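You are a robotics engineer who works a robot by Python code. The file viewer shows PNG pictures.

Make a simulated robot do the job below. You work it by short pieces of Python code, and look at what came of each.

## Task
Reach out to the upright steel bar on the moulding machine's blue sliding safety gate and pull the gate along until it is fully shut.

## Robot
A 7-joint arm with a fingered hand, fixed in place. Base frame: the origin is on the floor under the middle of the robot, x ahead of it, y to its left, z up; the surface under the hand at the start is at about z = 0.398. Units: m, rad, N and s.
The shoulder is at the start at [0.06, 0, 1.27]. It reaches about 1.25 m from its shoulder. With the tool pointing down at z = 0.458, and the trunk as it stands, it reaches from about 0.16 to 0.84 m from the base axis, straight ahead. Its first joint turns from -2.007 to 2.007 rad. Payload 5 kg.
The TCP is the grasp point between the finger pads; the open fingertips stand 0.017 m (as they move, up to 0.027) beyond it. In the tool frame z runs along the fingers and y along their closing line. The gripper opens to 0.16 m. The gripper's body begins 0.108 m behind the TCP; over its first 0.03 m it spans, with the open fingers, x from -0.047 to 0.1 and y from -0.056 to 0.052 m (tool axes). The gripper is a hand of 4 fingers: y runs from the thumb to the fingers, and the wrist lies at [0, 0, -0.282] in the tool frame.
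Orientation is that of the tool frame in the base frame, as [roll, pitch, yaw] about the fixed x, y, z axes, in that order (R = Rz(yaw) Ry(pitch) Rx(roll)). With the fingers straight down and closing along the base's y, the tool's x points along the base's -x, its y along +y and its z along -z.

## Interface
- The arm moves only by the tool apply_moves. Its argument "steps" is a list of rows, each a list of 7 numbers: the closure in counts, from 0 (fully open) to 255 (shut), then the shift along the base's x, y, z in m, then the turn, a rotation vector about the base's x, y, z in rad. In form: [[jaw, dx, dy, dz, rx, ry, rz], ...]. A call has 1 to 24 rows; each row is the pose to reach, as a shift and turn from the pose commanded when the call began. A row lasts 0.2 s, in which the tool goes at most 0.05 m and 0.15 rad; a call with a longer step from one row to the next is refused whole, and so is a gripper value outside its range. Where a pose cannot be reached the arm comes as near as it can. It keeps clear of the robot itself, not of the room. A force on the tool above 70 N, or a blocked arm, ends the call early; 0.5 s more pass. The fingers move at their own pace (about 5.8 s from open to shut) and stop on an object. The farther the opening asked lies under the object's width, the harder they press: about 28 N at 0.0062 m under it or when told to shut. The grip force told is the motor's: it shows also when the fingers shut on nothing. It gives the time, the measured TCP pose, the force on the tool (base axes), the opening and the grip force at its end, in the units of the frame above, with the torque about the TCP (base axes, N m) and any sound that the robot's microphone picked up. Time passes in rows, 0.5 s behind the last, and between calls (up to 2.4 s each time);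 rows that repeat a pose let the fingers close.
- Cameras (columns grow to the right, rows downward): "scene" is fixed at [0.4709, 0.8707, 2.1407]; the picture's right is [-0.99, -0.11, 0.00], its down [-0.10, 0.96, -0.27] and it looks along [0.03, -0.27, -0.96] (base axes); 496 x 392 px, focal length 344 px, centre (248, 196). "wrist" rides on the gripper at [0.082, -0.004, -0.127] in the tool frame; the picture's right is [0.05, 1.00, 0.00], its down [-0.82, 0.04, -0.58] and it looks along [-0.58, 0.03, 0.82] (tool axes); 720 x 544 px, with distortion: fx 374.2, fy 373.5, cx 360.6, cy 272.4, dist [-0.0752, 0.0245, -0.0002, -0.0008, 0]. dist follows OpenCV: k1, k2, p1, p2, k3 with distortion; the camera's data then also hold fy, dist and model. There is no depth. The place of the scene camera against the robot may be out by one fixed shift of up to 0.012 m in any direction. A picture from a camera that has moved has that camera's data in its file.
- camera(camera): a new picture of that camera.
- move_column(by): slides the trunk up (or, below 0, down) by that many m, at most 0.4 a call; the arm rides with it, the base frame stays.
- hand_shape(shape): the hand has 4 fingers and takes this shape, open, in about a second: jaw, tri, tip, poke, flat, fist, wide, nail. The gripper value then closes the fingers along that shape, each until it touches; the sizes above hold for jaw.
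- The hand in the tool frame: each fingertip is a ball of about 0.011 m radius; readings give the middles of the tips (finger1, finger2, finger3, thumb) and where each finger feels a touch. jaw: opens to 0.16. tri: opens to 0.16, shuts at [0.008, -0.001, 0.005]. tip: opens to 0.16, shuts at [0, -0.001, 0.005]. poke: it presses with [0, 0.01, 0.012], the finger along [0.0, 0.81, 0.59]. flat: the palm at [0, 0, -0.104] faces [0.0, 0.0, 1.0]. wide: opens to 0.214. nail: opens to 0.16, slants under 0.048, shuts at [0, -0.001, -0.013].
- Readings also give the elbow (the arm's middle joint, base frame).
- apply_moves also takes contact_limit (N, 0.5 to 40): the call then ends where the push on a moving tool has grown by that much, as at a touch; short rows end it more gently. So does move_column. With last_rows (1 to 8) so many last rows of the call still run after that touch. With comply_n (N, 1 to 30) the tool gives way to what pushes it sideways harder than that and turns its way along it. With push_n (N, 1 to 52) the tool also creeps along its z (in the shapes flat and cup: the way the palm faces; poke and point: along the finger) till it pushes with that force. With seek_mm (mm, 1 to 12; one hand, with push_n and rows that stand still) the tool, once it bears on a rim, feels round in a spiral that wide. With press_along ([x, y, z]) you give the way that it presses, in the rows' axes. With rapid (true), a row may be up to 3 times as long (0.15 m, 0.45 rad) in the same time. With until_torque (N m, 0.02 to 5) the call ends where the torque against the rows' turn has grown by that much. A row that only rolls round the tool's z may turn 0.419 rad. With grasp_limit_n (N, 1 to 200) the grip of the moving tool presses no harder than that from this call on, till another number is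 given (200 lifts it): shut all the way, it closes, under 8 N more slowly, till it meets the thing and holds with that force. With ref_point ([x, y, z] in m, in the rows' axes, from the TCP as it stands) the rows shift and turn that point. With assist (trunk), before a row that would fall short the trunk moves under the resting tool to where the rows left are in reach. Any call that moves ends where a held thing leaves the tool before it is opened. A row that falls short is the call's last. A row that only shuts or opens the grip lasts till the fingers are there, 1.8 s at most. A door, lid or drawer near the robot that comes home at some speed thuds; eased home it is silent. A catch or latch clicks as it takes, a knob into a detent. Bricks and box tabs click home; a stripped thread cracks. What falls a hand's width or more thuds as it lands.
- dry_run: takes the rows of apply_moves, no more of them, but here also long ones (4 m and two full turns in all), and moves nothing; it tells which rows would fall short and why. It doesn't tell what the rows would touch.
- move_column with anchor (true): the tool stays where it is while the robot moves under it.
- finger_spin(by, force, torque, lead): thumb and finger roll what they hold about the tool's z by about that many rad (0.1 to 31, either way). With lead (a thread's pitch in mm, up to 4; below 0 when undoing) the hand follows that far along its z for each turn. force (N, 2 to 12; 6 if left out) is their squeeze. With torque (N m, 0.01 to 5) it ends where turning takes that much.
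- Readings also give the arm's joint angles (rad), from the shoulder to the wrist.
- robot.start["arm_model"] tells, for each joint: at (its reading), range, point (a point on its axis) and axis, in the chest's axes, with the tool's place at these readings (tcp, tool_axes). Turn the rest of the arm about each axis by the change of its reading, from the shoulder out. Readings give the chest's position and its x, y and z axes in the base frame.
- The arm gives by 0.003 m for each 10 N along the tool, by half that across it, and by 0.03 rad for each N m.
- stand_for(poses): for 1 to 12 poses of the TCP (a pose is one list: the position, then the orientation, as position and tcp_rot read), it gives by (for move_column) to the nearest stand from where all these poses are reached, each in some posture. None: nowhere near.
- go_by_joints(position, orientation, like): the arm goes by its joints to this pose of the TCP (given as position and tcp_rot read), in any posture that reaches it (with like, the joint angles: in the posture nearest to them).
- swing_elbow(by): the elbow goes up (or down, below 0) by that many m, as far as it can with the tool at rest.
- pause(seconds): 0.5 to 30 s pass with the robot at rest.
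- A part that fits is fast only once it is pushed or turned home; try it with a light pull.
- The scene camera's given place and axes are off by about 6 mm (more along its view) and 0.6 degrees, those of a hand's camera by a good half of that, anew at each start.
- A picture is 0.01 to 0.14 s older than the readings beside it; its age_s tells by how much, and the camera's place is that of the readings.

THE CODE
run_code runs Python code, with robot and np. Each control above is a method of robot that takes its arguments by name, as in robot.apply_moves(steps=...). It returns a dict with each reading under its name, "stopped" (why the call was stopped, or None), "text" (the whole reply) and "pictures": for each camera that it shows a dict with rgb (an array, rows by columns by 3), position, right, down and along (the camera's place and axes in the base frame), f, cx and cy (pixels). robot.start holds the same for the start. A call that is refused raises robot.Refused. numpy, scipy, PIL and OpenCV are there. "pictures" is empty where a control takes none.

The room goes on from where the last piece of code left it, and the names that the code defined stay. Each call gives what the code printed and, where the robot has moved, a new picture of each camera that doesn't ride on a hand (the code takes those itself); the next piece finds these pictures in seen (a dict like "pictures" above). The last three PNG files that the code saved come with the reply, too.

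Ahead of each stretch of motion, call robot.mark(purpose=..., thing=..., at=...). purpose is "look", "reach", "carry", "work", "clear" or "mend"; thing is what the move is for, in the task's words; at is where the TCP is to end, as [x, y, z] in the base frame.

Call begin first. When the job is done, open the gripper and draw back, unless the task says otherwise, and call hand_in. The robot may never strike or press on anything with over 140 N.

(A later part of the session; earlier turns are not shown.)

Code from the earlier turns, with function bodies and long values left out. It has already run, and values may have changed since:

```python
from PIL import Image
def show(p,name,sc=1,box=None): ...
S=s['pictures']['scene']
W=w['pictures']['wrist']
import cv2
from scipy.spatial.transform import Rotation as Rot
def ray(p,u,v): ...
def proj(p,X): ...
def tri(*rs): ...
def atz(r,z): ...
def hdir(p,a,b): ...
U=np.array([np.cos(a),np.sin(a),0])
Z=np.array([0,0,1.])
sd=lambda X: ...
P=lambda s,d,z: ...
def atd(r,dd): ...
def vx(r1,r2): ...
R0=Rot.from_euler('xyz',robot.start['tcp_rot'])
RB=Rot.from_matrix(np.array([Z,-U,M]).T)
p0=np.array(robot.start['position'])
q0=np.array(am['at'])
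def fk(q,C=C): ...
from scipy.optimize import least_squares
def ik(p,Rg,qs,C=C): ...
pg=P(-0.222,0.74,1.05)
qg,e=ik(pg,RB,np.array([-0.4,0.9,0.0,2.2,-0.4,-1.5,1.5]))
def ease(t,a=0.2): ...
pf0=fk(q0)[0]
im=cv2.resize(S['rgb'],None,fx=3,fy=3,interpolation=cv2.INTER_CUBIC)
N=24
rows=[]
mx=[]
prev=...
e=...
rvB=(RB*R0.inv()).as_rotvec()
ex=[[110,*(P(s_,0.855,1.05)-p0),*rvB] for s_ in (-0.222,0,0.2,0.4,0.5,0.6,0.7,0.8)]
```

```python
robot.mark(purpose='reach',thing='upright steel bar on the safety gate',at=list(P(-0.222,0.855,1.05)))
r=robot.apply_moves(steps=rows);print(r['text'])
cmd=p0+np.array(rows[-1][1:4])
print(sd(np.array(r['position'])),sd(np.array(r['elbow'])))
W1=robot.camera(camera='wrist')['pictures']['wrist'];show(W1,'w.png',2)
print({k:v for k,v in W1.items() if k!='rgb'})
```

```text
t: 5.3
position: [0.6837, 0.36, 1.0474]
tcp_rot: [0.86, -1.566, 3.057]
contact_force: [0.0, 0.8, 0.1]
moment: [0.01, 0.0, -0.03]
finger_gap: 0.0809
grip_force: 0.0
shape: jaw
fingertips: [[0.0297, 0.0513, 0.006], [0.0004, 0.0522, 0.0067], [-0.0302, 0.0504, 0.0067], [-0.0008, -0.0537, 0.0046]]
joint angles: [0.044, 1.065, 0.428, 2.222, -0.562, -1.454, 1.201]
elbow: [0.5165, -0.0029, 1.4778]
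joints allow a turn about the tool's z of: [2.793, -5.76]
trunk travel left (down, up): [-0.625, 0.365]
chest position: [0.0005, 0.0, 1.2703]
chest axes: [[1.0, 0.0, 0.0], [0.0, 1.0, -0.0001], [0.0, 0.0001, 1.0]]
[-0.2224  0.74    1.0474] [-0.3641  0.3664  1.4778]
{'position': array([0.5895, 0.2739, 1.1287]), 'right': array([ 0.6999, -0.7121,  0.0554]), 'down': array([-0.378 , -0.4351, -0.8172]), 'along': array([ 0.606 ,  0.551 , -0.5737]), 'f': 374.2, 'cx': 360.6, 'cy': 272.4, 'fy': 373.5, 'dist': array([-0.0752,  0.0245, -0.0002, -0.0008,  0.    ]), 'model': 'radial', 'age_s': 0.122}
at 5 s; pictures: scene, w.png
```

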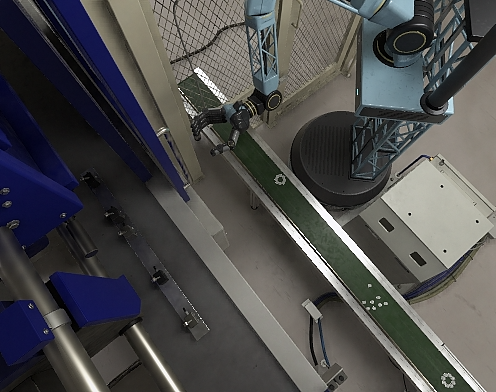

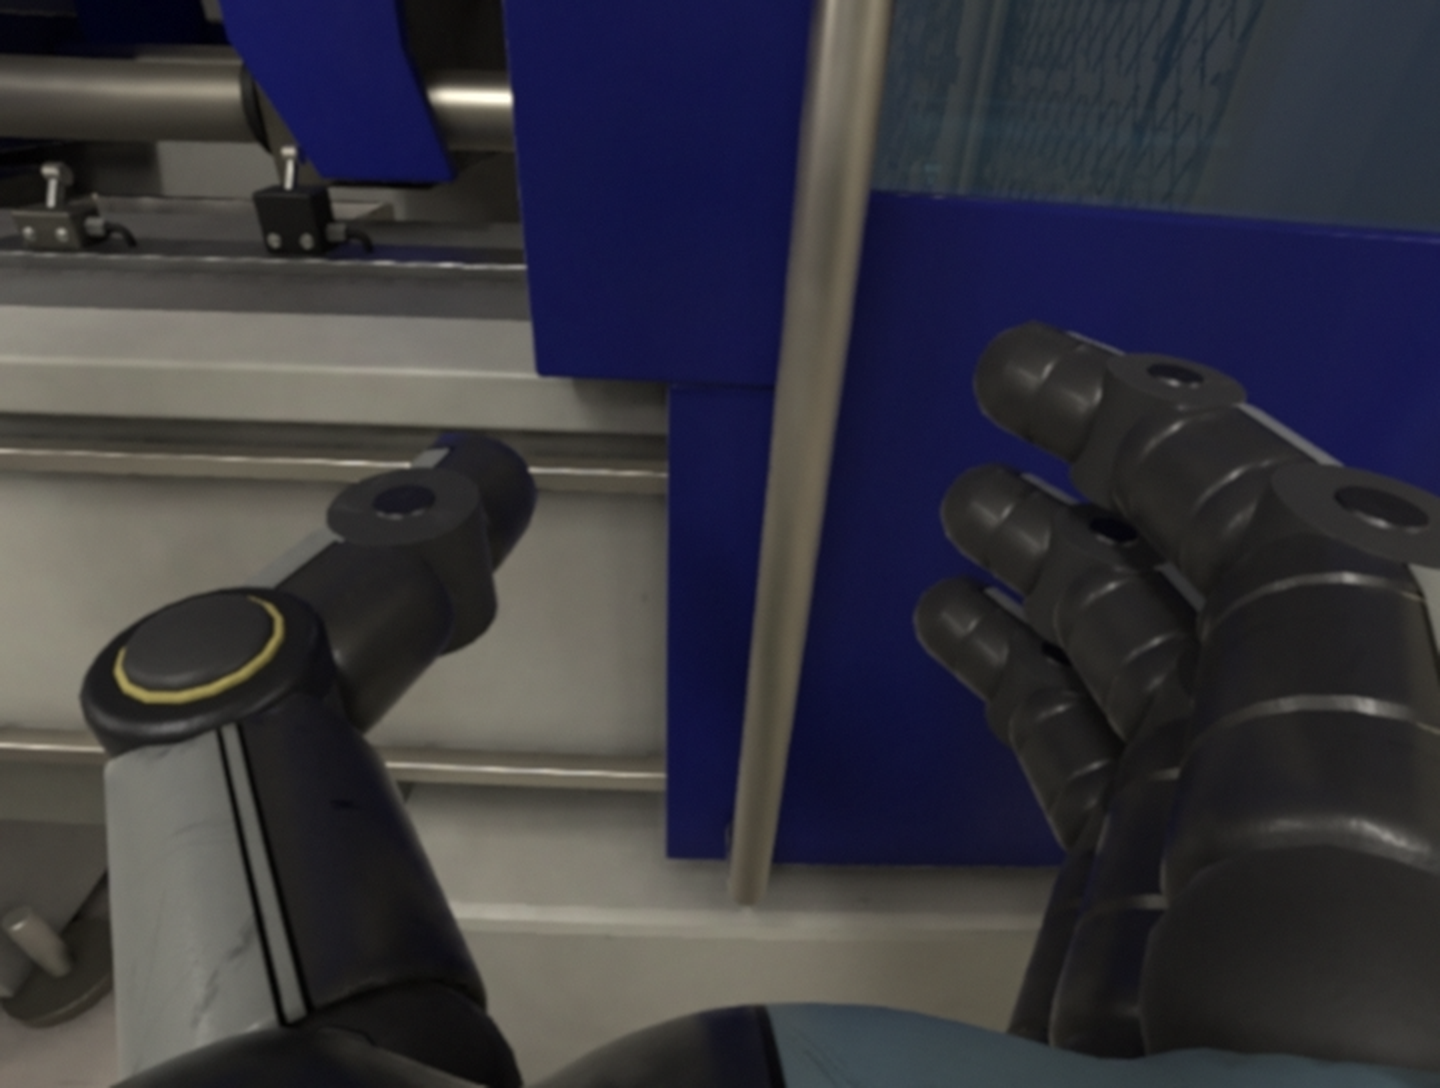

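```python
print('gate corner',*[ (sd(x[0]),x[1]) for x in [tri(ray(W1,333.5,428.5),ray(W,294.7,380.8))]])
print('step corner',*[ (sd(x[0]),x[1]) for x in [tri(ray(W1,269,187),ray(W,190+580/6,360+938/6))]])
print('bar foot',*[ (sd(x[0]),x[1]) for x in [tri(ray(W1,374,447),ray(W,263.5,393))]])
for (ul,ur,v) in [(405.5,445.5,10),(394,430.5,130),(384,413,240),(373,397,350),(366,385,435)]:
    out=[]
    for uv in [(190+420/6,360+270/6),(190+378/6,360+450/6),(190+333/6,360+630/6)]:
        out.append(sd(vx(ray(W1,(ul+ur)/2,v),ray(W,*uv))))
    dd=np.mean(out,0)[1]
    print(np.array(out).ravel(),'dia',(atd(ray(W1,ul,v),dd)-atd(ray(W1,ur,v),dd))@U)
for aa,bb in [((0,229),(330,237)),((0,371),(330,387)),((440,96),(715,118)),((0,179),(265,188))]:
    d=hdir(W1,aa,bb);print(np.degrees(np.arctan2(d[1],d[0])))
print(sd(atd(ray(W1,252,5),0.9)),sd(atd(ray(W1,269,187),0.9)))
show(seen['scene'],'s.png',5,(130,0,380,210))
q1=np.array(r['joint angles'])
for q3 in (0.43,0.55,0.3):
    qq=q1.copy();qq[2]=q3
    q,e=ik(P(-0.222,0.855,1.05),RB,qq);print(q,sd(fk(q)[2][3]))
```

```text
gate corner (array([-0.2056,  0.912 ,  0.6633]), [0.0084, 0.0084])
step corner (array([-0.1482,  0.9097,  1.0074]), [0.0032, 0.0032])
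bar foot (array([-0.2567,  0.8611,  0.7065]), [0.0077, 0.0077])
[-0.2543  0.8653  1.135  -0.2545  0.8662  1.135  -0.2544  0.8656  1.135 ] dia 0.022692292523826263
[-0.2553  0.8659  1.0676 -0.2555  0.8668  1.0674 -0.2554  0.8662  1.0676] dia 0.02411234171663195
[-0.2555  0.866   0.9835 -0.2557  0.8669  0.983  -0.2556  0.8663  0.9834] dia 0.022705381656044223
[-0.2566  0.8667  0.8592 -0.2568  0.8676  0.8583 -0.2567  0.867   0.8589] dia 0.023457984095242888
[-0.2597  0.8685  0.7059 -0.2598  0.8694  0.7044 -0.2597  0.8688  0.7054] dia 0.023375105400187973
136.69742888180966
134.695228850484
136.44061968380657
135.26686646964293
[-0.148   0.9     1.1327] [-0.1498  0.9     1.008 ]
[-0.0813  1.0817  0.4303  1.9755 -0.4664 -1.2865  1.2904] [-0.3228  0.407   1.47  ]
[ 0.0184  1.1292  0.5498  1.9754 -0.4992 -1.2362  1.1897] [-0.3601  0.3861  1.4502]
[-0.1911  1.0449  0.3009  1.9755 -0.4283 -1.3343  1.3932] [-0.2818  0.4271  1.485 ]
at 5 s; pictures: s.png
```

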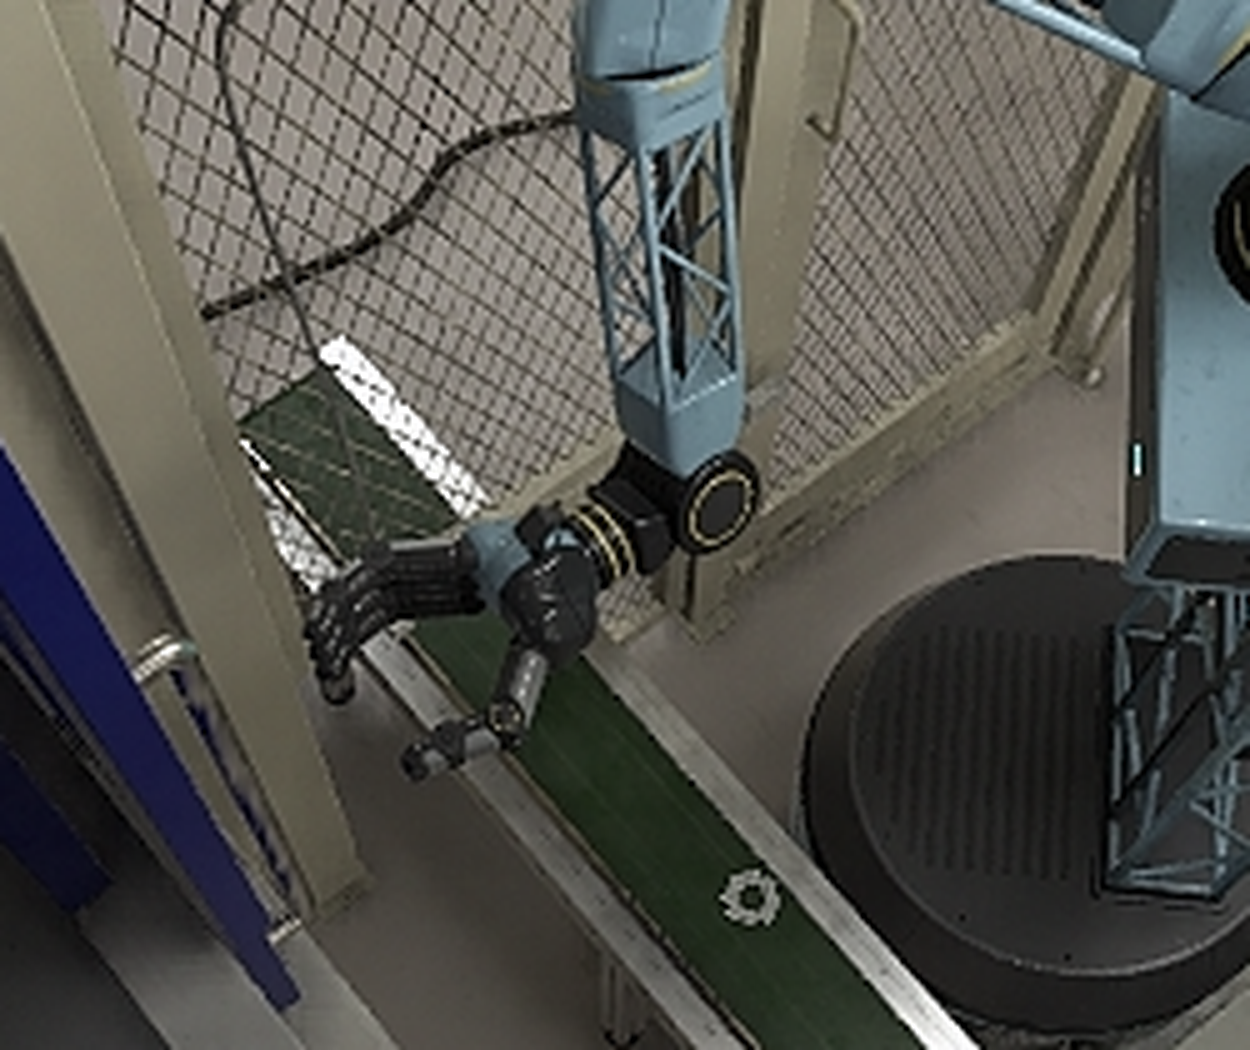

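```python
S1=seen['scene']
Rn=Rot.from_euler('xyz',r['tcp_rot']);pn=np.array(r['position'])
tipsw=[pn+Rn.apply(t) for t in r['fingertips']]
for t in tipsw: print(proj(S1,t),proj(W1,t))
def zoom(p,c,h,sc,marks=()):
    x0,y0=int(c[0]-h),int(c[1]-h)
    im=np.array(Image.fromarray(p['rgb']).crop((x0,y0,x0+2*h,y0+2*h)).resize((2*h*sc,2*h*sc),Image.BICUBIC))
    im=(255*(im/255.)**0.7).astype(np.uint8)
    for m in marks: cv2.drawMarker(im,(int((m[0]-x0)*sc),int((m[1]-y0)*sc)),(255,0,0),0,10,1)
    return im
t1=np.hstack([zoom(S1,(203,137),25,10,[proj(S1,t) for t in tipsw]),zoom(S1,(188,192),25,10),zoom(S1,(165,140),25,10)])
t2=np.hstack([zoom(W,(280,395),25,10),zoom(W,(280,519),25,10),zoom(W1,(355,432),25,10)])
Image.fromarray(np.vstack([t1,t2])).save('z.png')
```

```text
[191.5459 121.492 ] [499.4957 188.2079]
[192.5143 125.433 ] [483.377  252.2924]
[194.0904 129.787 ] [464.1254 306.8648]
[211.0471 147.1347] [231.4285 246.0321]
at 5 s; pictures: z.png
```

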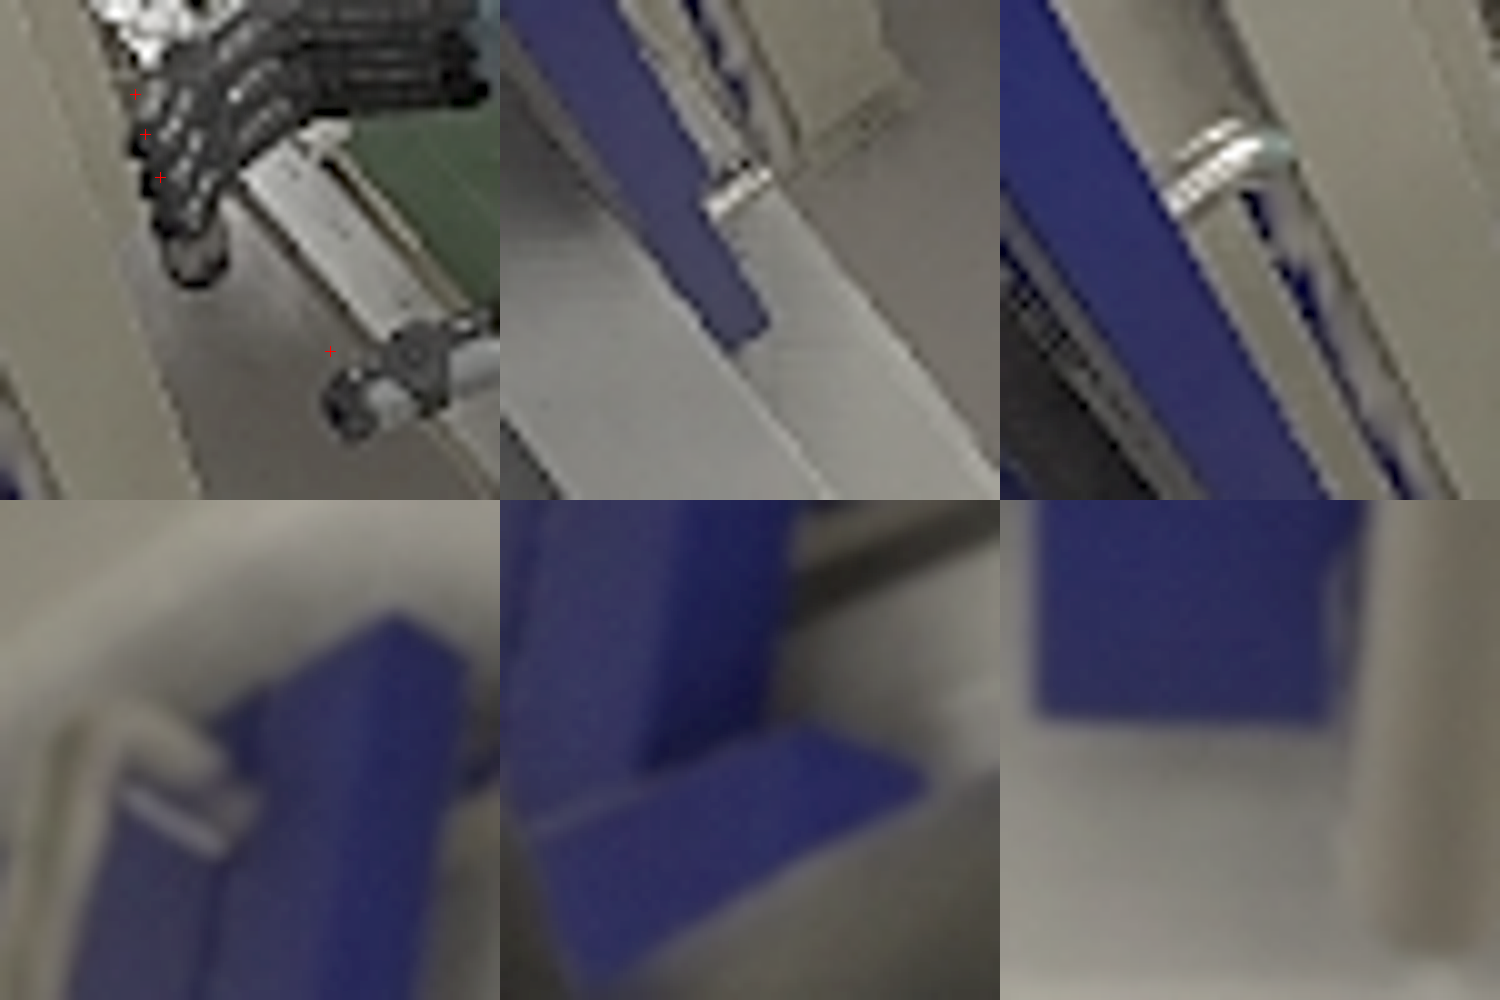

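```python
def adj(p,x):
    B=np.array([p['right'],p['down'],p['along']]).T
    B2=B@Rot.from_rotvec(x[3:6]).as_matrix()
    q=dict(p);q['position']=p['position']+B@x[:3];q['right'],q['down'],q['along']=B2.T;return q
cams={'S':S,'W':W,'W1':W1}
pts={'gc':{'S':(190,199.5),'W':(294.8,380.9),'W1':(333.5,428.5)},
 'step':{'W':(286,516.3),'W1':(269,187)},
 'gi':{'S':(186.2,202.5),'W':(302,386.2)},
 'gear':{'S':(280,179.7),'W':(209,183)},
 'v1':{'S':(341,378.5),'W':(627,37)},'v2':{'S':(332,386.5),'W':(637.5,61)}}
known=[('S',tipsw[3],(213.2,152.5),0.7),('W1',tipsw[0],(515,189),3),('W1',tipsw[1],(494,256),3),('W1',tipsw[2],(477,309),3),('W1',tipsw[3],(243,246),3)]
barobs=[('W1',((ul+ur)/2,v)) for (ul,ur,v) in [(405.5,445.5,10),(394,430.5,130),(384,413,240),(373,397,350),(366,385,435)]]+[('W',uv) for uv in [(260,405),(253,435),(245.5,465)]]+[('S',(166,131)),('S',(172,143.5)),('S',(188.5,177))]
rails=[('W',(310,393),(586,226)),('W',(304,485),(537,377)),('S',(147,187),(299,391)),('S',(187,203),(322,380)),('W1',(0,229),(330,237)),('W1',(0,371),(330,387)),('W1',(440,96),(715,118))]
def solve():
    names=list(pts)
    x0=np.r_[np.zeros(12),-0.25,0.86,np.radians(134.5),np.concatenate([tri(*[ray(cams[c],*uv) for c,uv in pts[n].items()])[0] for n in names])]
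    def res(x):
        cc={k:adj(v,x[:6] if k=='S' else x[6:12]) for k,v in cams.items()}
        o=[x[:3]/0.009,x[3:6]/0.008,x[6:9]/0.003,x[9:12]/0.005]
        for i,n in enumerate(names):
            for c,uv in pts[n].items(): o.append((proj(cc[c],x[15+3*i:18+3*i])-uv)/(0.8 if c=='S' else 1.5))
        for c,Xk,uv,sg in known: o.append((proj(cc[c],Xk)-uv)/sg)
        for c,uv in barobs:
            oo,d=ray(cc[c],*uv);n=np.cross(P(x[12],x[13],0)-oo,Z);n/=np.linalg.norm(n);o.append([360*(n@d)/1.5])
        for c,a_,b_ in rails:
            n=np.cross(ray(cc[c],*a_)[1],ray(cc[c],*b_)[1]);n/=np.linalg.norm(n);o.append([n@[np.cos(x[14]),np.sin(x[14]),0]/0.008])
        return np.concatenate(o)
    so=least_squares(res,x0,x_scale=0.01);x=so.x
    cov=np.linalg.inv(so.jac.T@so.jac)
    print('cost',so.cost,len(so.fun),'S',x[:6],'W',x[6:12],'bar',x[12:14],np.sqrt(np.diag(cov))[12:15],np.degrees(x[14]))
    for i,n in enumerate(names): print(n,sd(x[15+3*i:18+3*i]))
    return x
xs=solve()
Wc=adj(W,xs[6:12]);print('blue',sd(atd(ray(Wc,625,169),0.91)))
```

```text
cost 8.685790280565177 66 S [-0.0042 -0.0111 -0.009   0.0038 -0.001  -0.0039] W [-0.0036 -0.0006  0.0013  0.0024 -0.0094  0.0037] bar [-0.2465  0.8458] [0.001  0.0029 0.0058] 134.63493143394084
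gc [-0.198   0.8954  0.6791]
step [-0.1458  0.8926  1.0125]
gi [-0.1934  0.9175  0.6873]
gear [-0.0789  0.4421  0.4027]
v1 [0.8424 0.835  0.3857]
v2 [0.8385 0.8903 0.3961]
blue [0.6413 0.91   0.6672]
at 5 s; pictures: none, as the robot has not moved
```

```python
tg=P(-0.2465,0.847,1.05);dl=sd(tg-cmd);N=8;rows=[]
for i in range(1,N+1):
    t=ease(i/N,0.35);tl=min(1,t*1.6);tl=tl*(2-tl)
    rows.append([int(120+30*i/N),*P(dl[0]*tl,dl[1]*t,dl[2]*t),0,0,0])
robot.mark(purpose='reach',thing='upright steel bar on the safety gate',at=list(tg))
r=robot.apply_moves(steps=rows);print(r['text']);cmd=tg
print(sd(np.array(r['position'])),sd(np.array(r['elbow'])))
W2=robot.camera(camera='wrist')['pictures']['wrist'];show(W2,'w.png',2)
S2=robot.camera(camera='scene')['pictures']['scene'];show(S2,'s.png',8,(140,90,270,210))
```

```text
t: 7.4
position: [0.7772, 0.4193, 1.048]
tcp_rot: [0.957, -1.565, 2.961]
contact_force: [1.0, 0.1, -0.3]
moment: [0.0, 0.01, 0.03]
finger_gap: 0.0663
grip_force: 0.1
shape: jaw
fingertips: [[0.0304, 0.0446, 0.0056], [0.0, 0.0442, 0.0052], [-0.0295, 0.0432, 0.0059], [0.0001, -0.0459, 0.0039]]
joint angles: [-0.016, 1.094, 0.454, 1.97, -0.522, -1.265, 1.281]
elbow: [0.5232, 0.0237, 1.4661]
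joints allow a turn about the tool's z of: [2.793, -5.76]
trunk travel left (down, up): [-0.625, 0.365]
chest position: [-0.0004, 0.0005, 1.2703]
chest axes: [[1.0, 0.0, -0.0001], [0.0, 1.0, -0.0002], [0.0001, 0.0002, 1.0]]
[-0.2457  0.8482  1.048 ] [-0.3498  0.3898  1.4661]
at 7 s; pictures: scene, w.png, s.png
```

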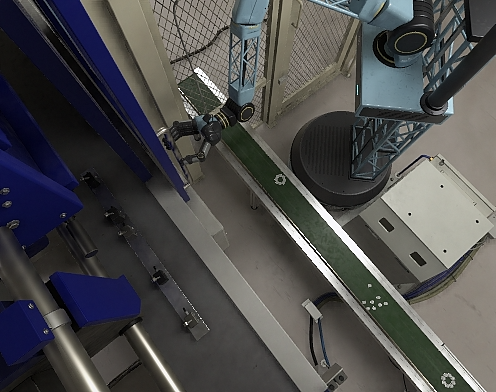

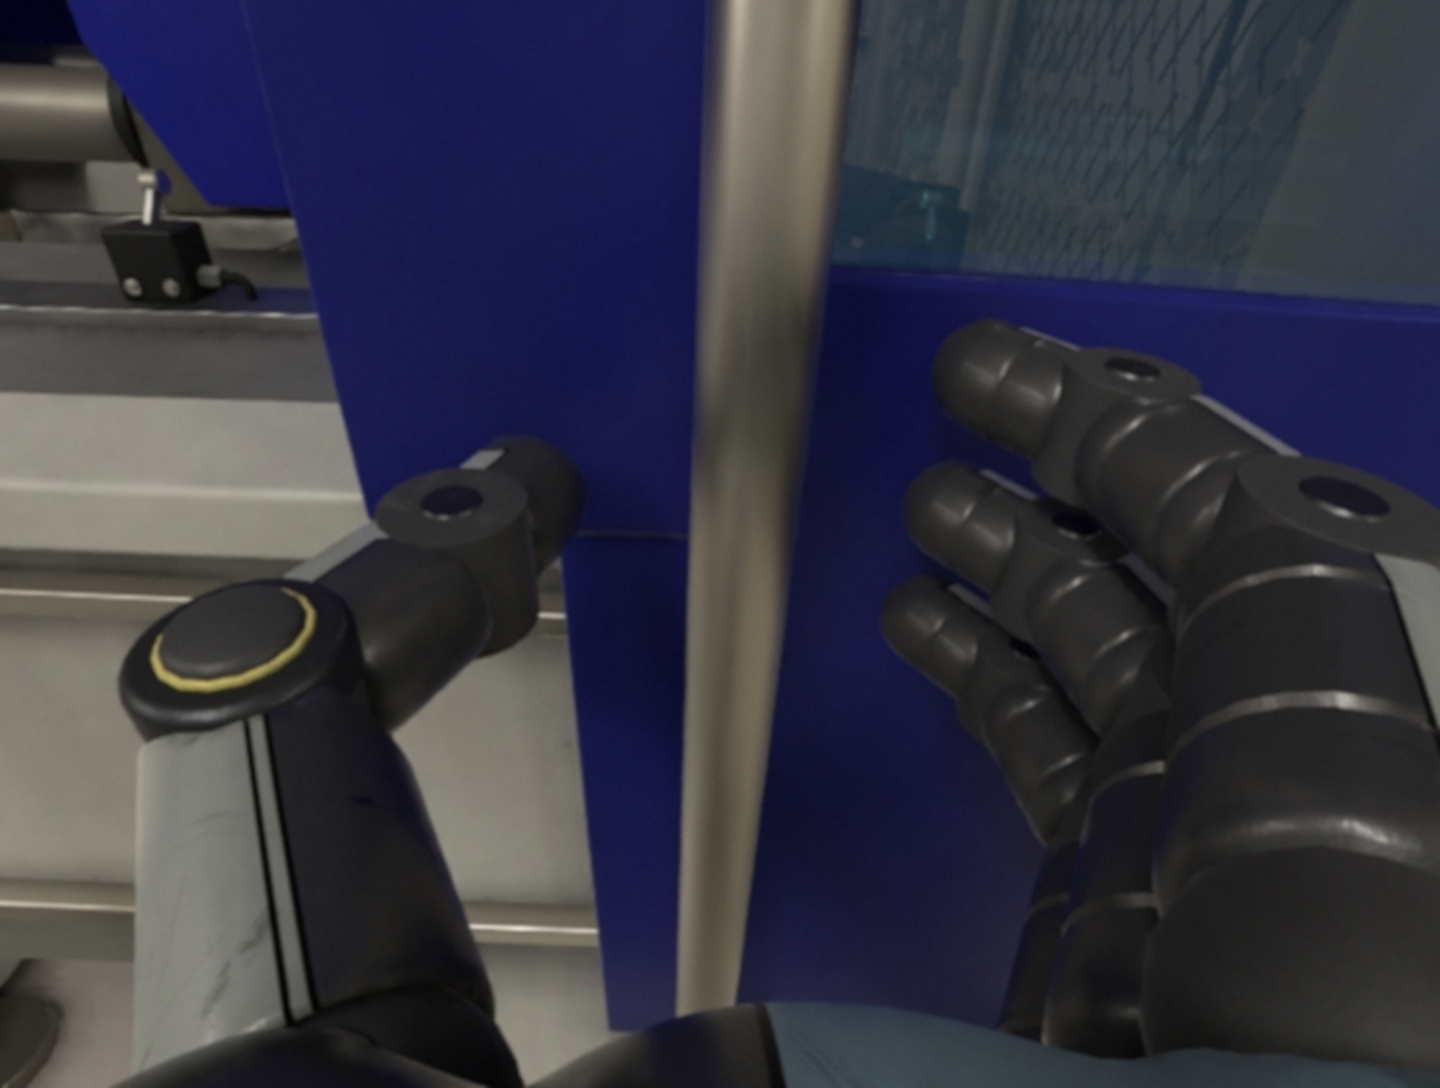

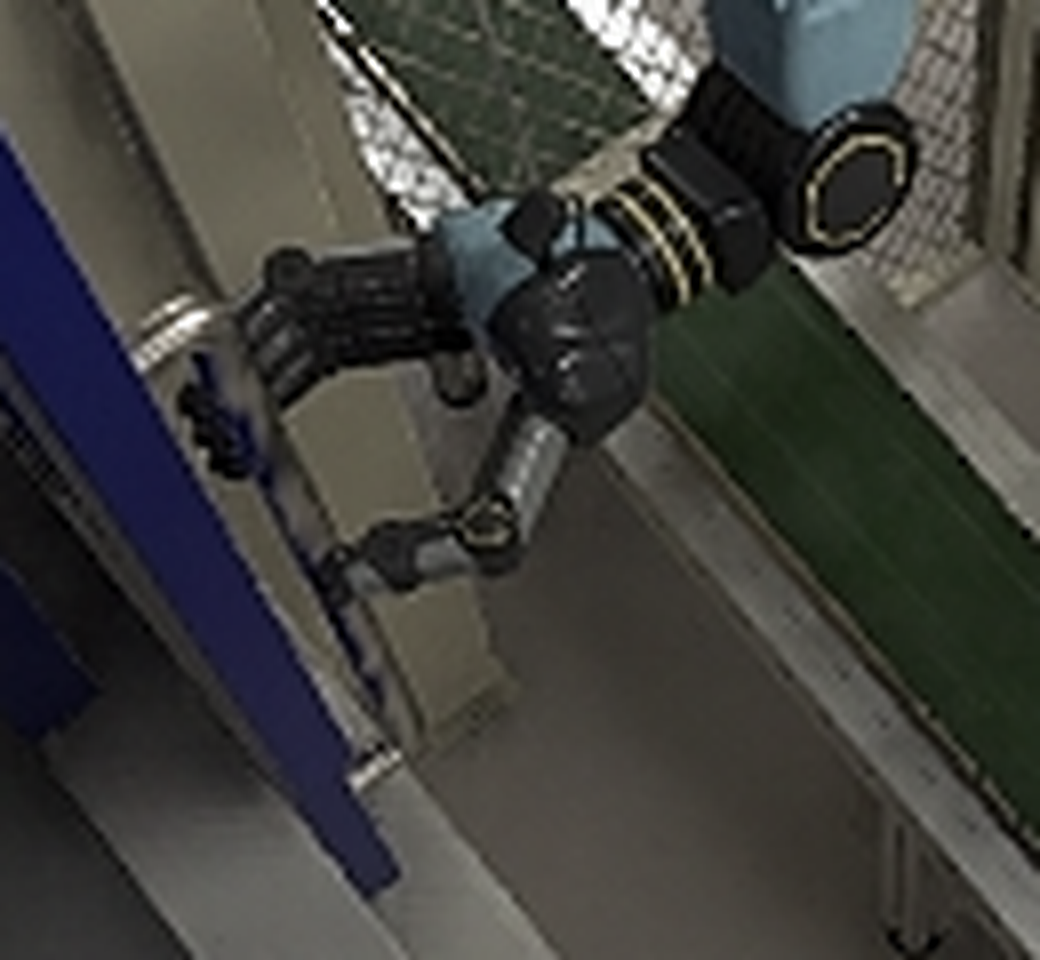

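```python
def angw(p,ul,ur,v):
    c=adj(p,xs[6:12]);a1,a2=[sd(ray(c,u,v)[1]) for u in(ul,ur)]
    return np.arctan2(a1[0],a1[1])-np.arctan2(a2[0],a2[1]),sd(c['position'])[1]
w1=np.array([angw(W1,*e) for e in [(405.5,445.5,10),(394,430.5,130),(384,413,240),(373,397,350),(366,385,435)]])
w2=np.array([angw(W2,*e) for e in [(354,428,10),(349,414,150),(344,394,280),(340,380,400),(338.5,368.5,500)]])
print(w1,w2)
a1,d1=w1.mean(0);a2,d2=w2.mean(0);a1*=1.006;db=(a2*d2-a1*d1)/(a2-a1);print(db,a2*(db-d2))
cams['W2']=W2;pts['gc']['W2']=(305,515);pts['step2']={'W1':(334,191),'W2':(280,265),'W':(269,521)}
barobs+=[('W2',((ul+ur)/2,v)) for ul,ur,v in [(354,428,10),(349,414,150),(344,394,280),(340,380,400),(338.5,368.5,500)]]
rails+=[('W2',(0,297),(280,308)),('W2',(0,452),(298,466)),('W2',(420,133),(715,153))]
xs=solve()
```

```text
[[0.0878 0.6139]
 [0.0929 0.6139]
 [0.0875 0.6139]
 [0.09   0.6139]
 [0.0888 0.6139]] [[0.1643 0.7207]
 [0.1723 0.7207]
 [0.1643 0.7207]
 [0.1721 0.7207]
 [0.177  0.7207]]
0.840745993793788 0.02040830644418422
cost 10.673463258592756 82 S [-0.0042 -0.0113 -0.0091  0.0036 -0.001  -0.0044] W [-0.0038 -0.0007  0.0012  0.0017 -0.0082  0.0045] bar [-0.2468  0.8464] [0.0008 0.0024 0.005 ] 134.68753509633123
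gc [-0.1984  0.8949  0.6784]
step [-0.1459  0.8927  1.0125]
gi [-0.1929  0.9178  0.6881]
gear [-0.0784  0.4429  0.4033]
v1 [0.8416 0.8349 0.3893]
v2 [0.8378 0.8902 0.3996]
step2 [-0.1978  0.8966  1.0091]
at 7 s; pictures: none, as the robot has not moved
```

```python
r=robot.apply_moves(steps=[[255,0,0,0,0,0,0]]);print(r['text'])
print(sd(np.array(r['position'])),sd(np.array(r['contact_force'])))
W3=robot.camera(camera='wrist')['pictures']['wrist'];show(W3,'w.png',1.5)
```

```text
t: 10.2
position: [0.7781, 0.4188, 1.0486]
tcp_rot: [0.978, -1.566, 2.941]
contact_force: [2.5, 0.9, 0.2]
mean force: [0.29, 0.03, -0.08]
moment: [0.0, -0.01, -0.02]
finger_gap: 0.0163
grip_force: 27.8
shape: jaw
fingertips: [[0.0298, 0.0178, 0.0057], [0.0003, 0.0168, 0.0055], [-0.0305, 0.0167, 0.0066], [0.0006, -0.0204, 0.0034]]
touch: [[0.03, 0.0104, 0.0024], [-0.0001, 0.0099, 0.0028], [-0.03, 0.0102, 0.003], [0.0005, -0.0111, 0.0008]]
joint angles: [-0.016, 1.094, 0.456, 1.969, -0.52, -1.264, 1.279]
elbow: [0.5232, 0.0237, 1.4661]
joints allow a turn about the tool's z of: [2.793, -5.76]
trunk travel left (down, up): [-0.625, 0.365]
chest position: [-0.0002, 0.0005, 1.2703]
chest axes: [[1.0, 0.0001, -0.0002], [-0.0001, 1.0, -0.0002], [0.0002, 0.0002, 1.0]]
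[-0.2467  0.8485  1.0486] [-1.1103  2.4139  0.2   ]
at 10 s; pictures: scene, w.png
```

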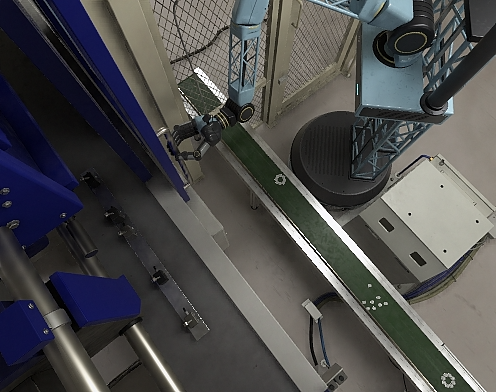

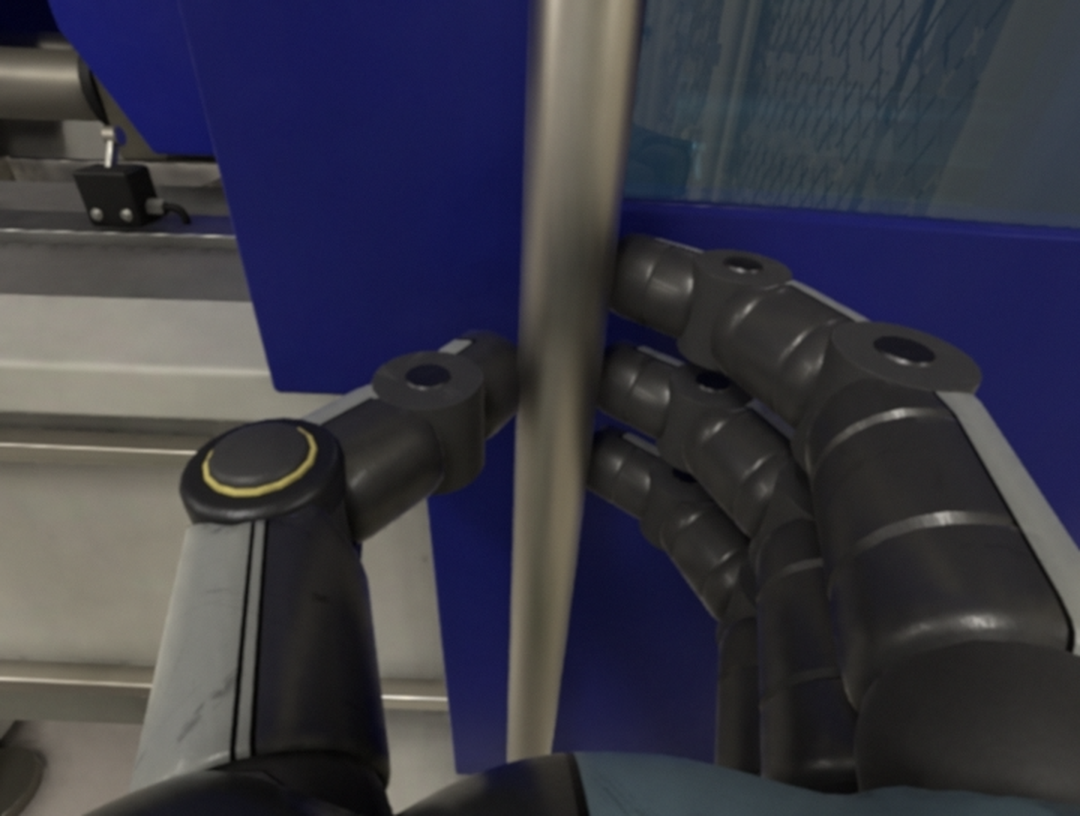

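```python
an=np.radians(134.6);Ud=np.array([np.cos(an),np.sin(an),0])
robot.mark(purpose='work',thing='pull the sliding safety gate shut by its steel bar',at=list(cmd+Ud*0.78))
N=24;L=0.45
r=robot.apply_moves(steps=[[255,*(Ud*L*ease(i/N,0.25)),0,0,0] for i in range(1,N+1)]);print(r['text'])
print(sd(np.array(r['position'])),sd(np.array(r['contact_force'])))
W4=robot.camera(camera='wrist')['pictures']['wrist'];show(W4,'w.png',1.5)
```

```text
t: 15.3
position: [0.4646, 0.7339, 1.0477]
tcp_rot: [0.873, -1.566, 3.04]
contact_force: [6.7, -9.0, 1.0]
moment: [-0.01, 0.01, -0.01]
finger_gap: 0.0156
grip_force: 27.9
shape: jaw
fingertips: [[0.0298, 0.0184, 0.0069], [0.0, 0.0187, 0.0063], [-0.0297, 0.019, 0.0068], [0.0004, -0.0175, 0.0026]]
touch: [[0.0305, 0.0114, 0.0027], [0.0002, 0.0126, 0.0034], [-0.0299, 0.0124, 0.0029], [0.0007, -0.0082, 0.0002]]
joint angles: [-0.586, 1.257, 0.756, 1.936, 0.073, -1.583, 0.853]
elbow: [0.4465, 0.2909, 1.3928]
joints allow a turn about the tool's z of: [2.269, -4.712]
trunk travel left (down, up): [-0.625, 0.365]
chest position: [0.0012, -0.0003, 1.2704]
chest axes: [[1.0, -0.0002, -0.0005], [0.0002, 1.0, 0.0003], [0.0005, -0.0003, 1.0]]
[0.1978 0.8458 1.0477] [-11.1153  -1.5294   1.    ]
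at 15 s; pictures: scene, w.png
```

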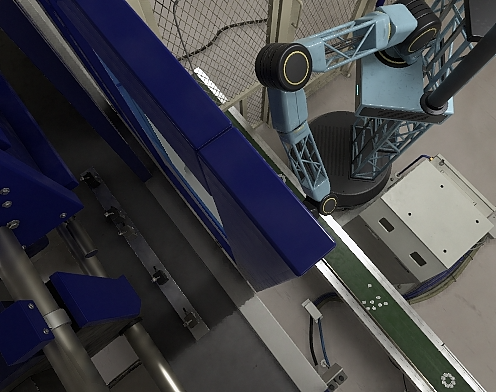

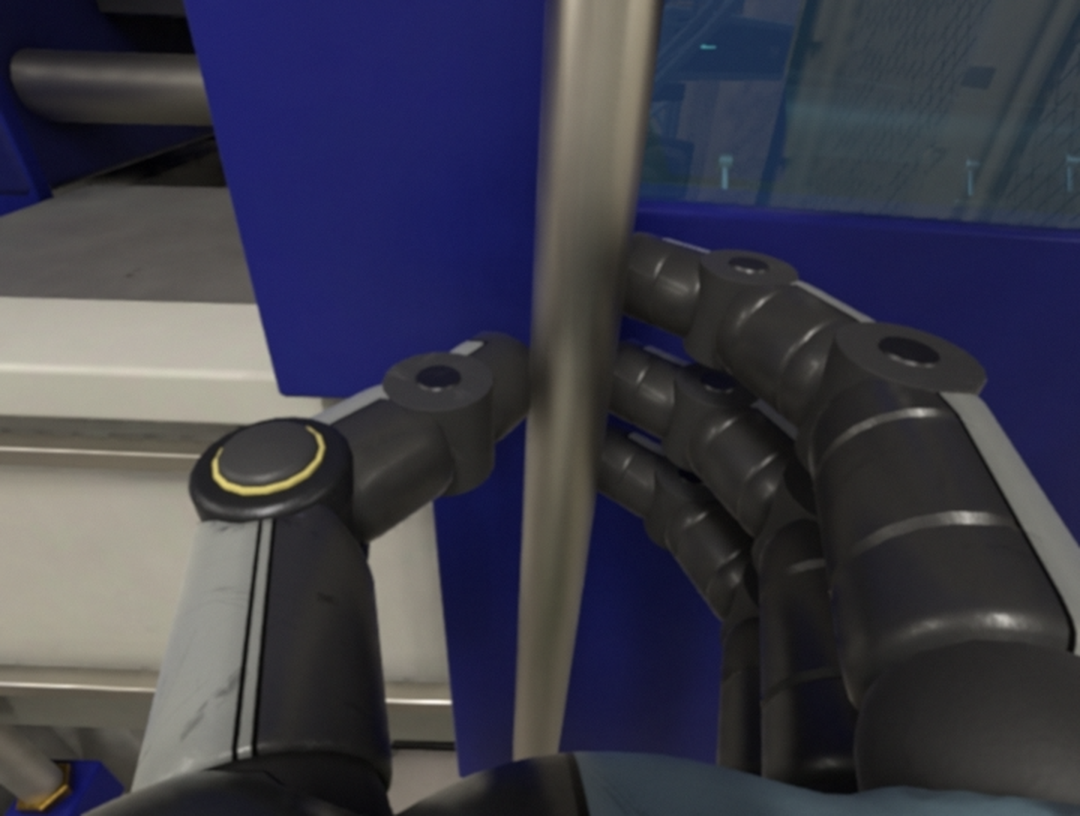

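```python
cmd=cmd+Ud*L
c4=adj(W4,xs[6:12]);Wc=adj(W,xs[6:12]);Sc=adj(S,xs[:6])
for v in (0,100,200,300,400,500,543): print(v,sd(atd(ray(c4,0,v),0.894)))
for uv in [(625,169),(719,107),(719,230),(600,186),(582,198),(685,208)]:
    print(uv,[sd(atd(ray(Wc,*uv),dd)) for dd in (0.8,0.85,0.894,0.95)])
for s_ in (0.55,0.6,0.65,0.7,0.75): print(s_,proj(Sc,P(s_,0.894,0.68)),proj(Sc,P(s_,0.894,1.01)),proj(Sc,P(s_,0.894,1.8)))
show(seen['scene'],'s.png',5,(200,220,420,392))
im=(255*(W4['rgb'][:,:260]/255.)**0.7).astype(np.uint8);Image.fromarray(im).resize((520,1088),Image.LANCZOS).save('w.png')
```

```text
0 [0.3451 0.894  1.1304]
100 [0.3639 0.894  1.0941]
200 [0.3888 0.894  1.0453]
300 [0.4244 0.894  0.9765]
400 [0.4801 0.894  0.871 ]
500 [0.577  0.894  0.6877]
543 [0.6433 0.894  0.5611]
(625, 169) [array([0.5948, 0.8   , 0.8147]), array([0.6159, 0.85  , 0.7484]), array([0.6345, 0.894 , 0.6901]), array([0.6582, 0.95  , 0.6159])]
(719, 107) [array([0.715 , 0.8   , 0.8138]), array([0.7529, 0.85  , 0.7474]), array([0.7862, 0.894 , 0.689 ]), array([0.8287, 0.95  , 0.6147])]
(719, 230) [array([0.592 , 0.8   , 0.9809]), array([0.6128, 0.85  , 0.9377]), array([0.6311, 0.894 , 0.8998]), array([0.6544, 0.95  , 0.8515])]
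(600, 186) [array([0.5585, 0.8   , 0.8157]), array([0.5746, 0.85  , 0.7496]), array([0.5888, 0.894 , 0.6915]), array([0.6068, 0.95  , 0.6174])]
(582, 198) [array([0.5317, 0.8   , 0.8161]), array([0.544 , 0.85  , 0.7501]), array([0.5549, 0.894 , 0.6919]), array([0.5688, 0.95  , 0.6179])]
(685, 208) [array([0.5928, 0.8   , 0.9322]), array([0.6137, 0.85  , 0.8823]), array([0.6321, 0.894 , 0.8384]), array([0.6555, 0.95  , 0.7826])]
0.55 [299.5206 341.9162] [315.1361 356.177 ] [491.7036 517.4265]
0.6 [307.7632 352.6755] [326.0618 370.3746] [539.3359 576.661 ]
0.65 [316.1389 363.6087] [337.2187 384.8727] [590.8382 640.7082]
0.7 [324.6512 374.7201] [348.6142 399.6808] [646.7023 710.1795]
0.75 [333.3034 386.0141] [360.2561 414.8091] [707.5066 785.7945]
at 15 s; pictures: s.png, w.png
```

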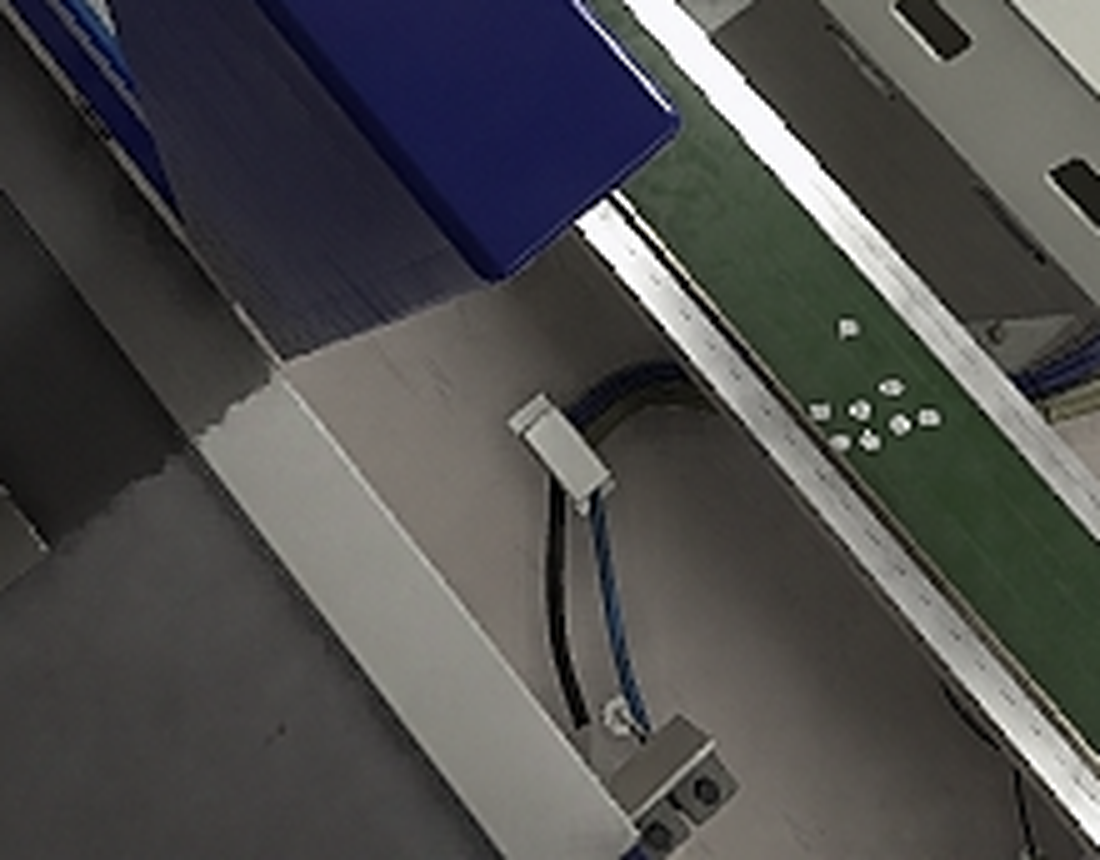

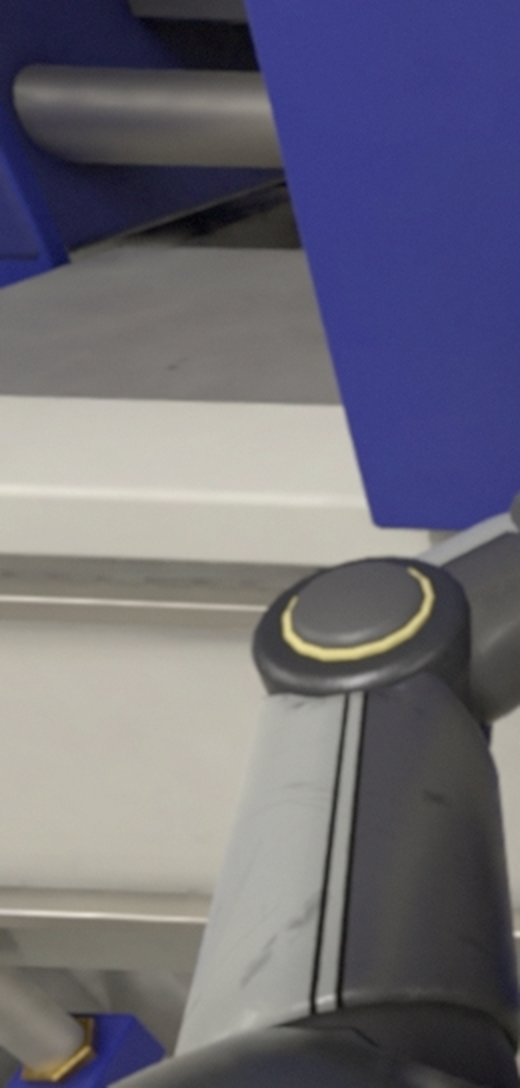

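```python
N=11;L=0.18
r=robot.apply_moves(steps=[[255,*(Ud*L*ease(i/N,0.28)),0,0,0] for i in range(1,N+1)]);print(r['text']);cmd=cmd+Ud*L
print(sd(np.array(r['position'])),sd(np.array(r['contact_force'])))
W5=robot.camera(camera='wrist')['pictures']['wrist'];show(W5,'w.png',2)
```

```text
t: 17.8
position: [0.3452, 0.8666, 1.0486]
tcp_rot: [0.784, -1.565, 3.131]
contact_force: [18.8, 3.0, 0.0]
moment: [0.02, -0.03, 0.13]
finger_gap: 0.0129
grip_force: 28.3
shape: jaw
fingertips: [[0.0304, 0.0166, 0.0059], [-0.0003, 0.0165, 0.0061], [-0.0304, 0.0169, 0.0061], [-0.0001, -0.0099, 0.0]]
touch: [[0.0297, 0.0153, -0.0029], [-0.0001, 0.015, -0.0025], [-0.031, 0.0151, -0.0031], [-0.0006, -0.0007, -0.005]]
joint angles: [-0.852, 1.356, 0.846, 1.669, 0.209, -1.588, 0.724]
elbow: [0.3603, 0.3953, 1.3487]
joints allow a turn about the tool's z of: [2.094, -4.538]
trunk travel left (down, up): [-0.625, 0.365]
chest position: [0.0015, 0.0002, 1.2702]
chest axes: [[1.0, -0.0001, -0.0012], [0.0001, 1.0, -0.0008], [0.0012, 0.0008, 1.0]]
[0.3761 0.8536 1.0486] [-11.0373  15.5118   0.    ]
at 18 s; pictures: scene, w.png
```

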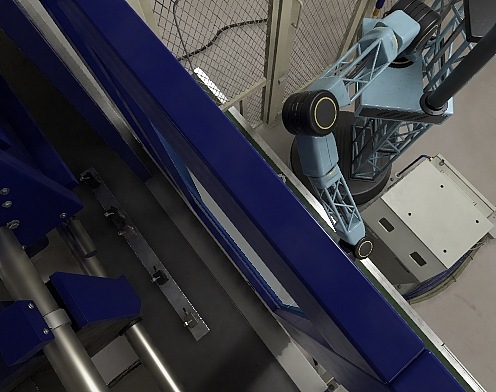

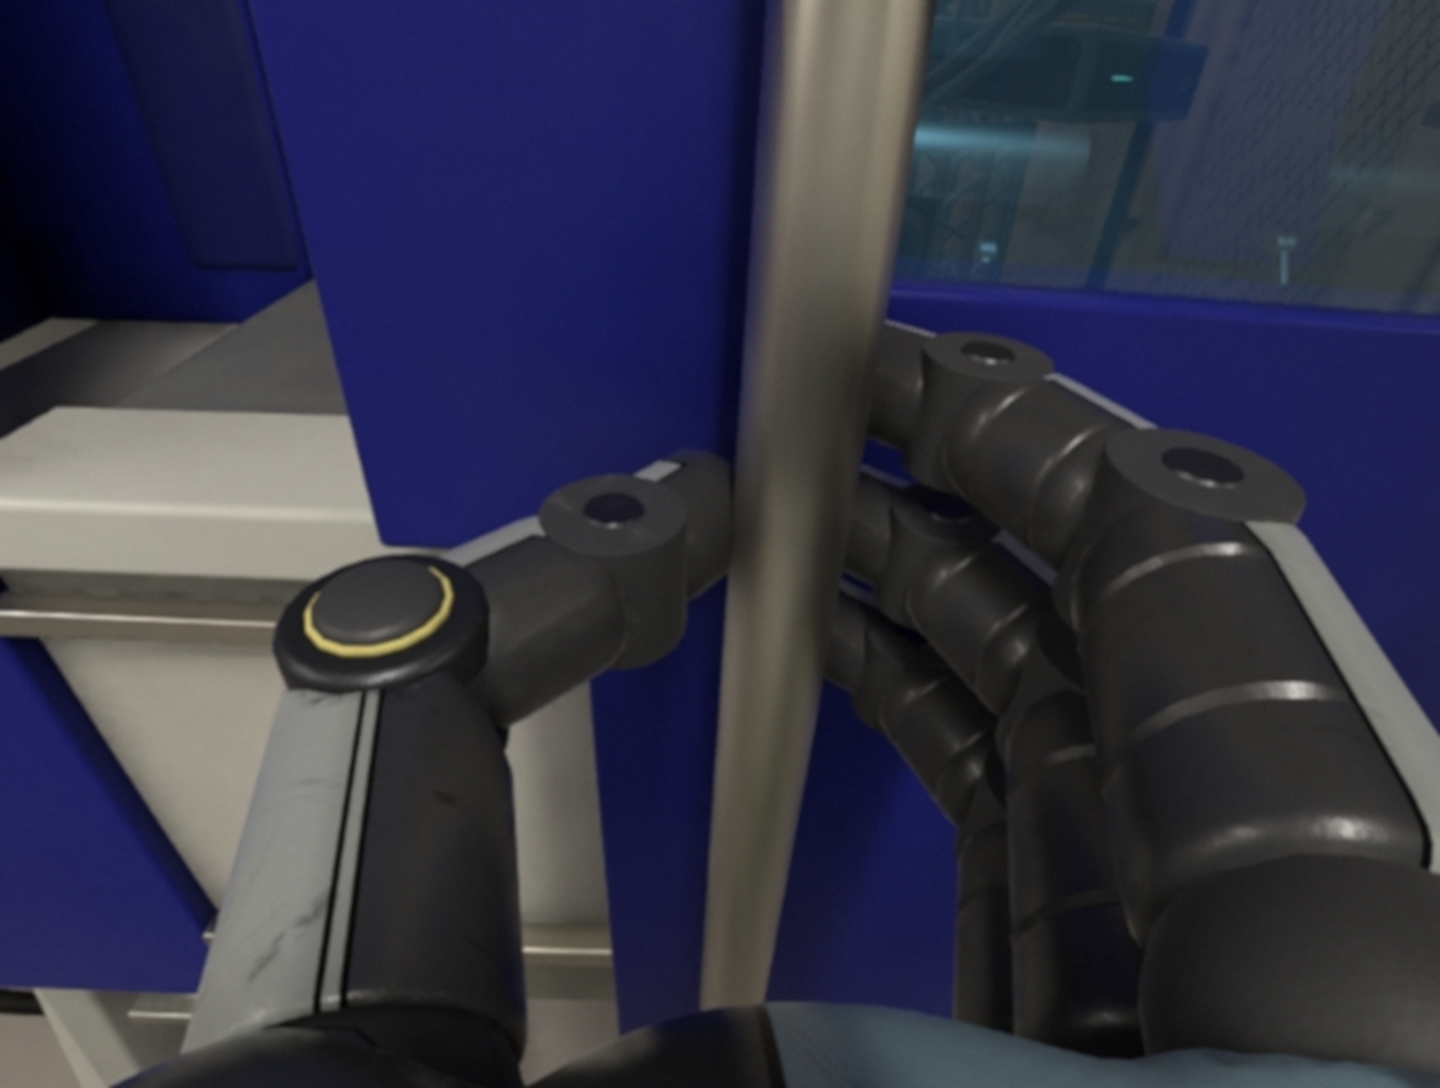

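```python
c5=adj(W5,xs[6:12])
for uv in [(8,322),(50,388),(100,468),(20,320),(105,455),(190,272),(125,2),(296,345),(310,515),(10,494),(90,497)]: print(uv,sd(atd(ray(c5,*uv),0.894)))
# lower edge of the panel from two views
for dd in (0.87,0.894,0.92): print(dd,sd(atd(ray(c5,50,495.5),dd))[2],sd(atd(ray(Wc,625,169),dd))[2])
im=(255*(W5['rgb'][240:,:330]/255.)**0.6).astype(np.uint8);Image.fromarray(im).resize((1320,1216),Image.LANCZOS).save('w.png')
```

```text
(8, 322) [0.6004 0.894  0.9649]
(50, 388) [0.6026 0.894  0.8993]
(100, 468) [0.6087 0.894  0.7826]
(20, 320) [0.5916 0.894  0.9671]
(105, 455) [0.5951 0.894  0.8068]
(190, 272) [0.4734 0.894  1.0096]
(125, 2) [0.4732 0.894  1.1327]
(296, 345) [0.4178 0.894  0.9559]
(310, 515) [0.4179 0.894  0.6999]
(10, 494) [0.7249 0.894  0.7196]
(90, 497) [0.6425 0.894  0.7203]
0.87 0.7787102284119489 0.7219115335187112
0.894 0.7195482664136554 0.6901095984364839
0.92 0.6554561409155041 0.6556575020974043
at 18 s; pictures: w.png
```

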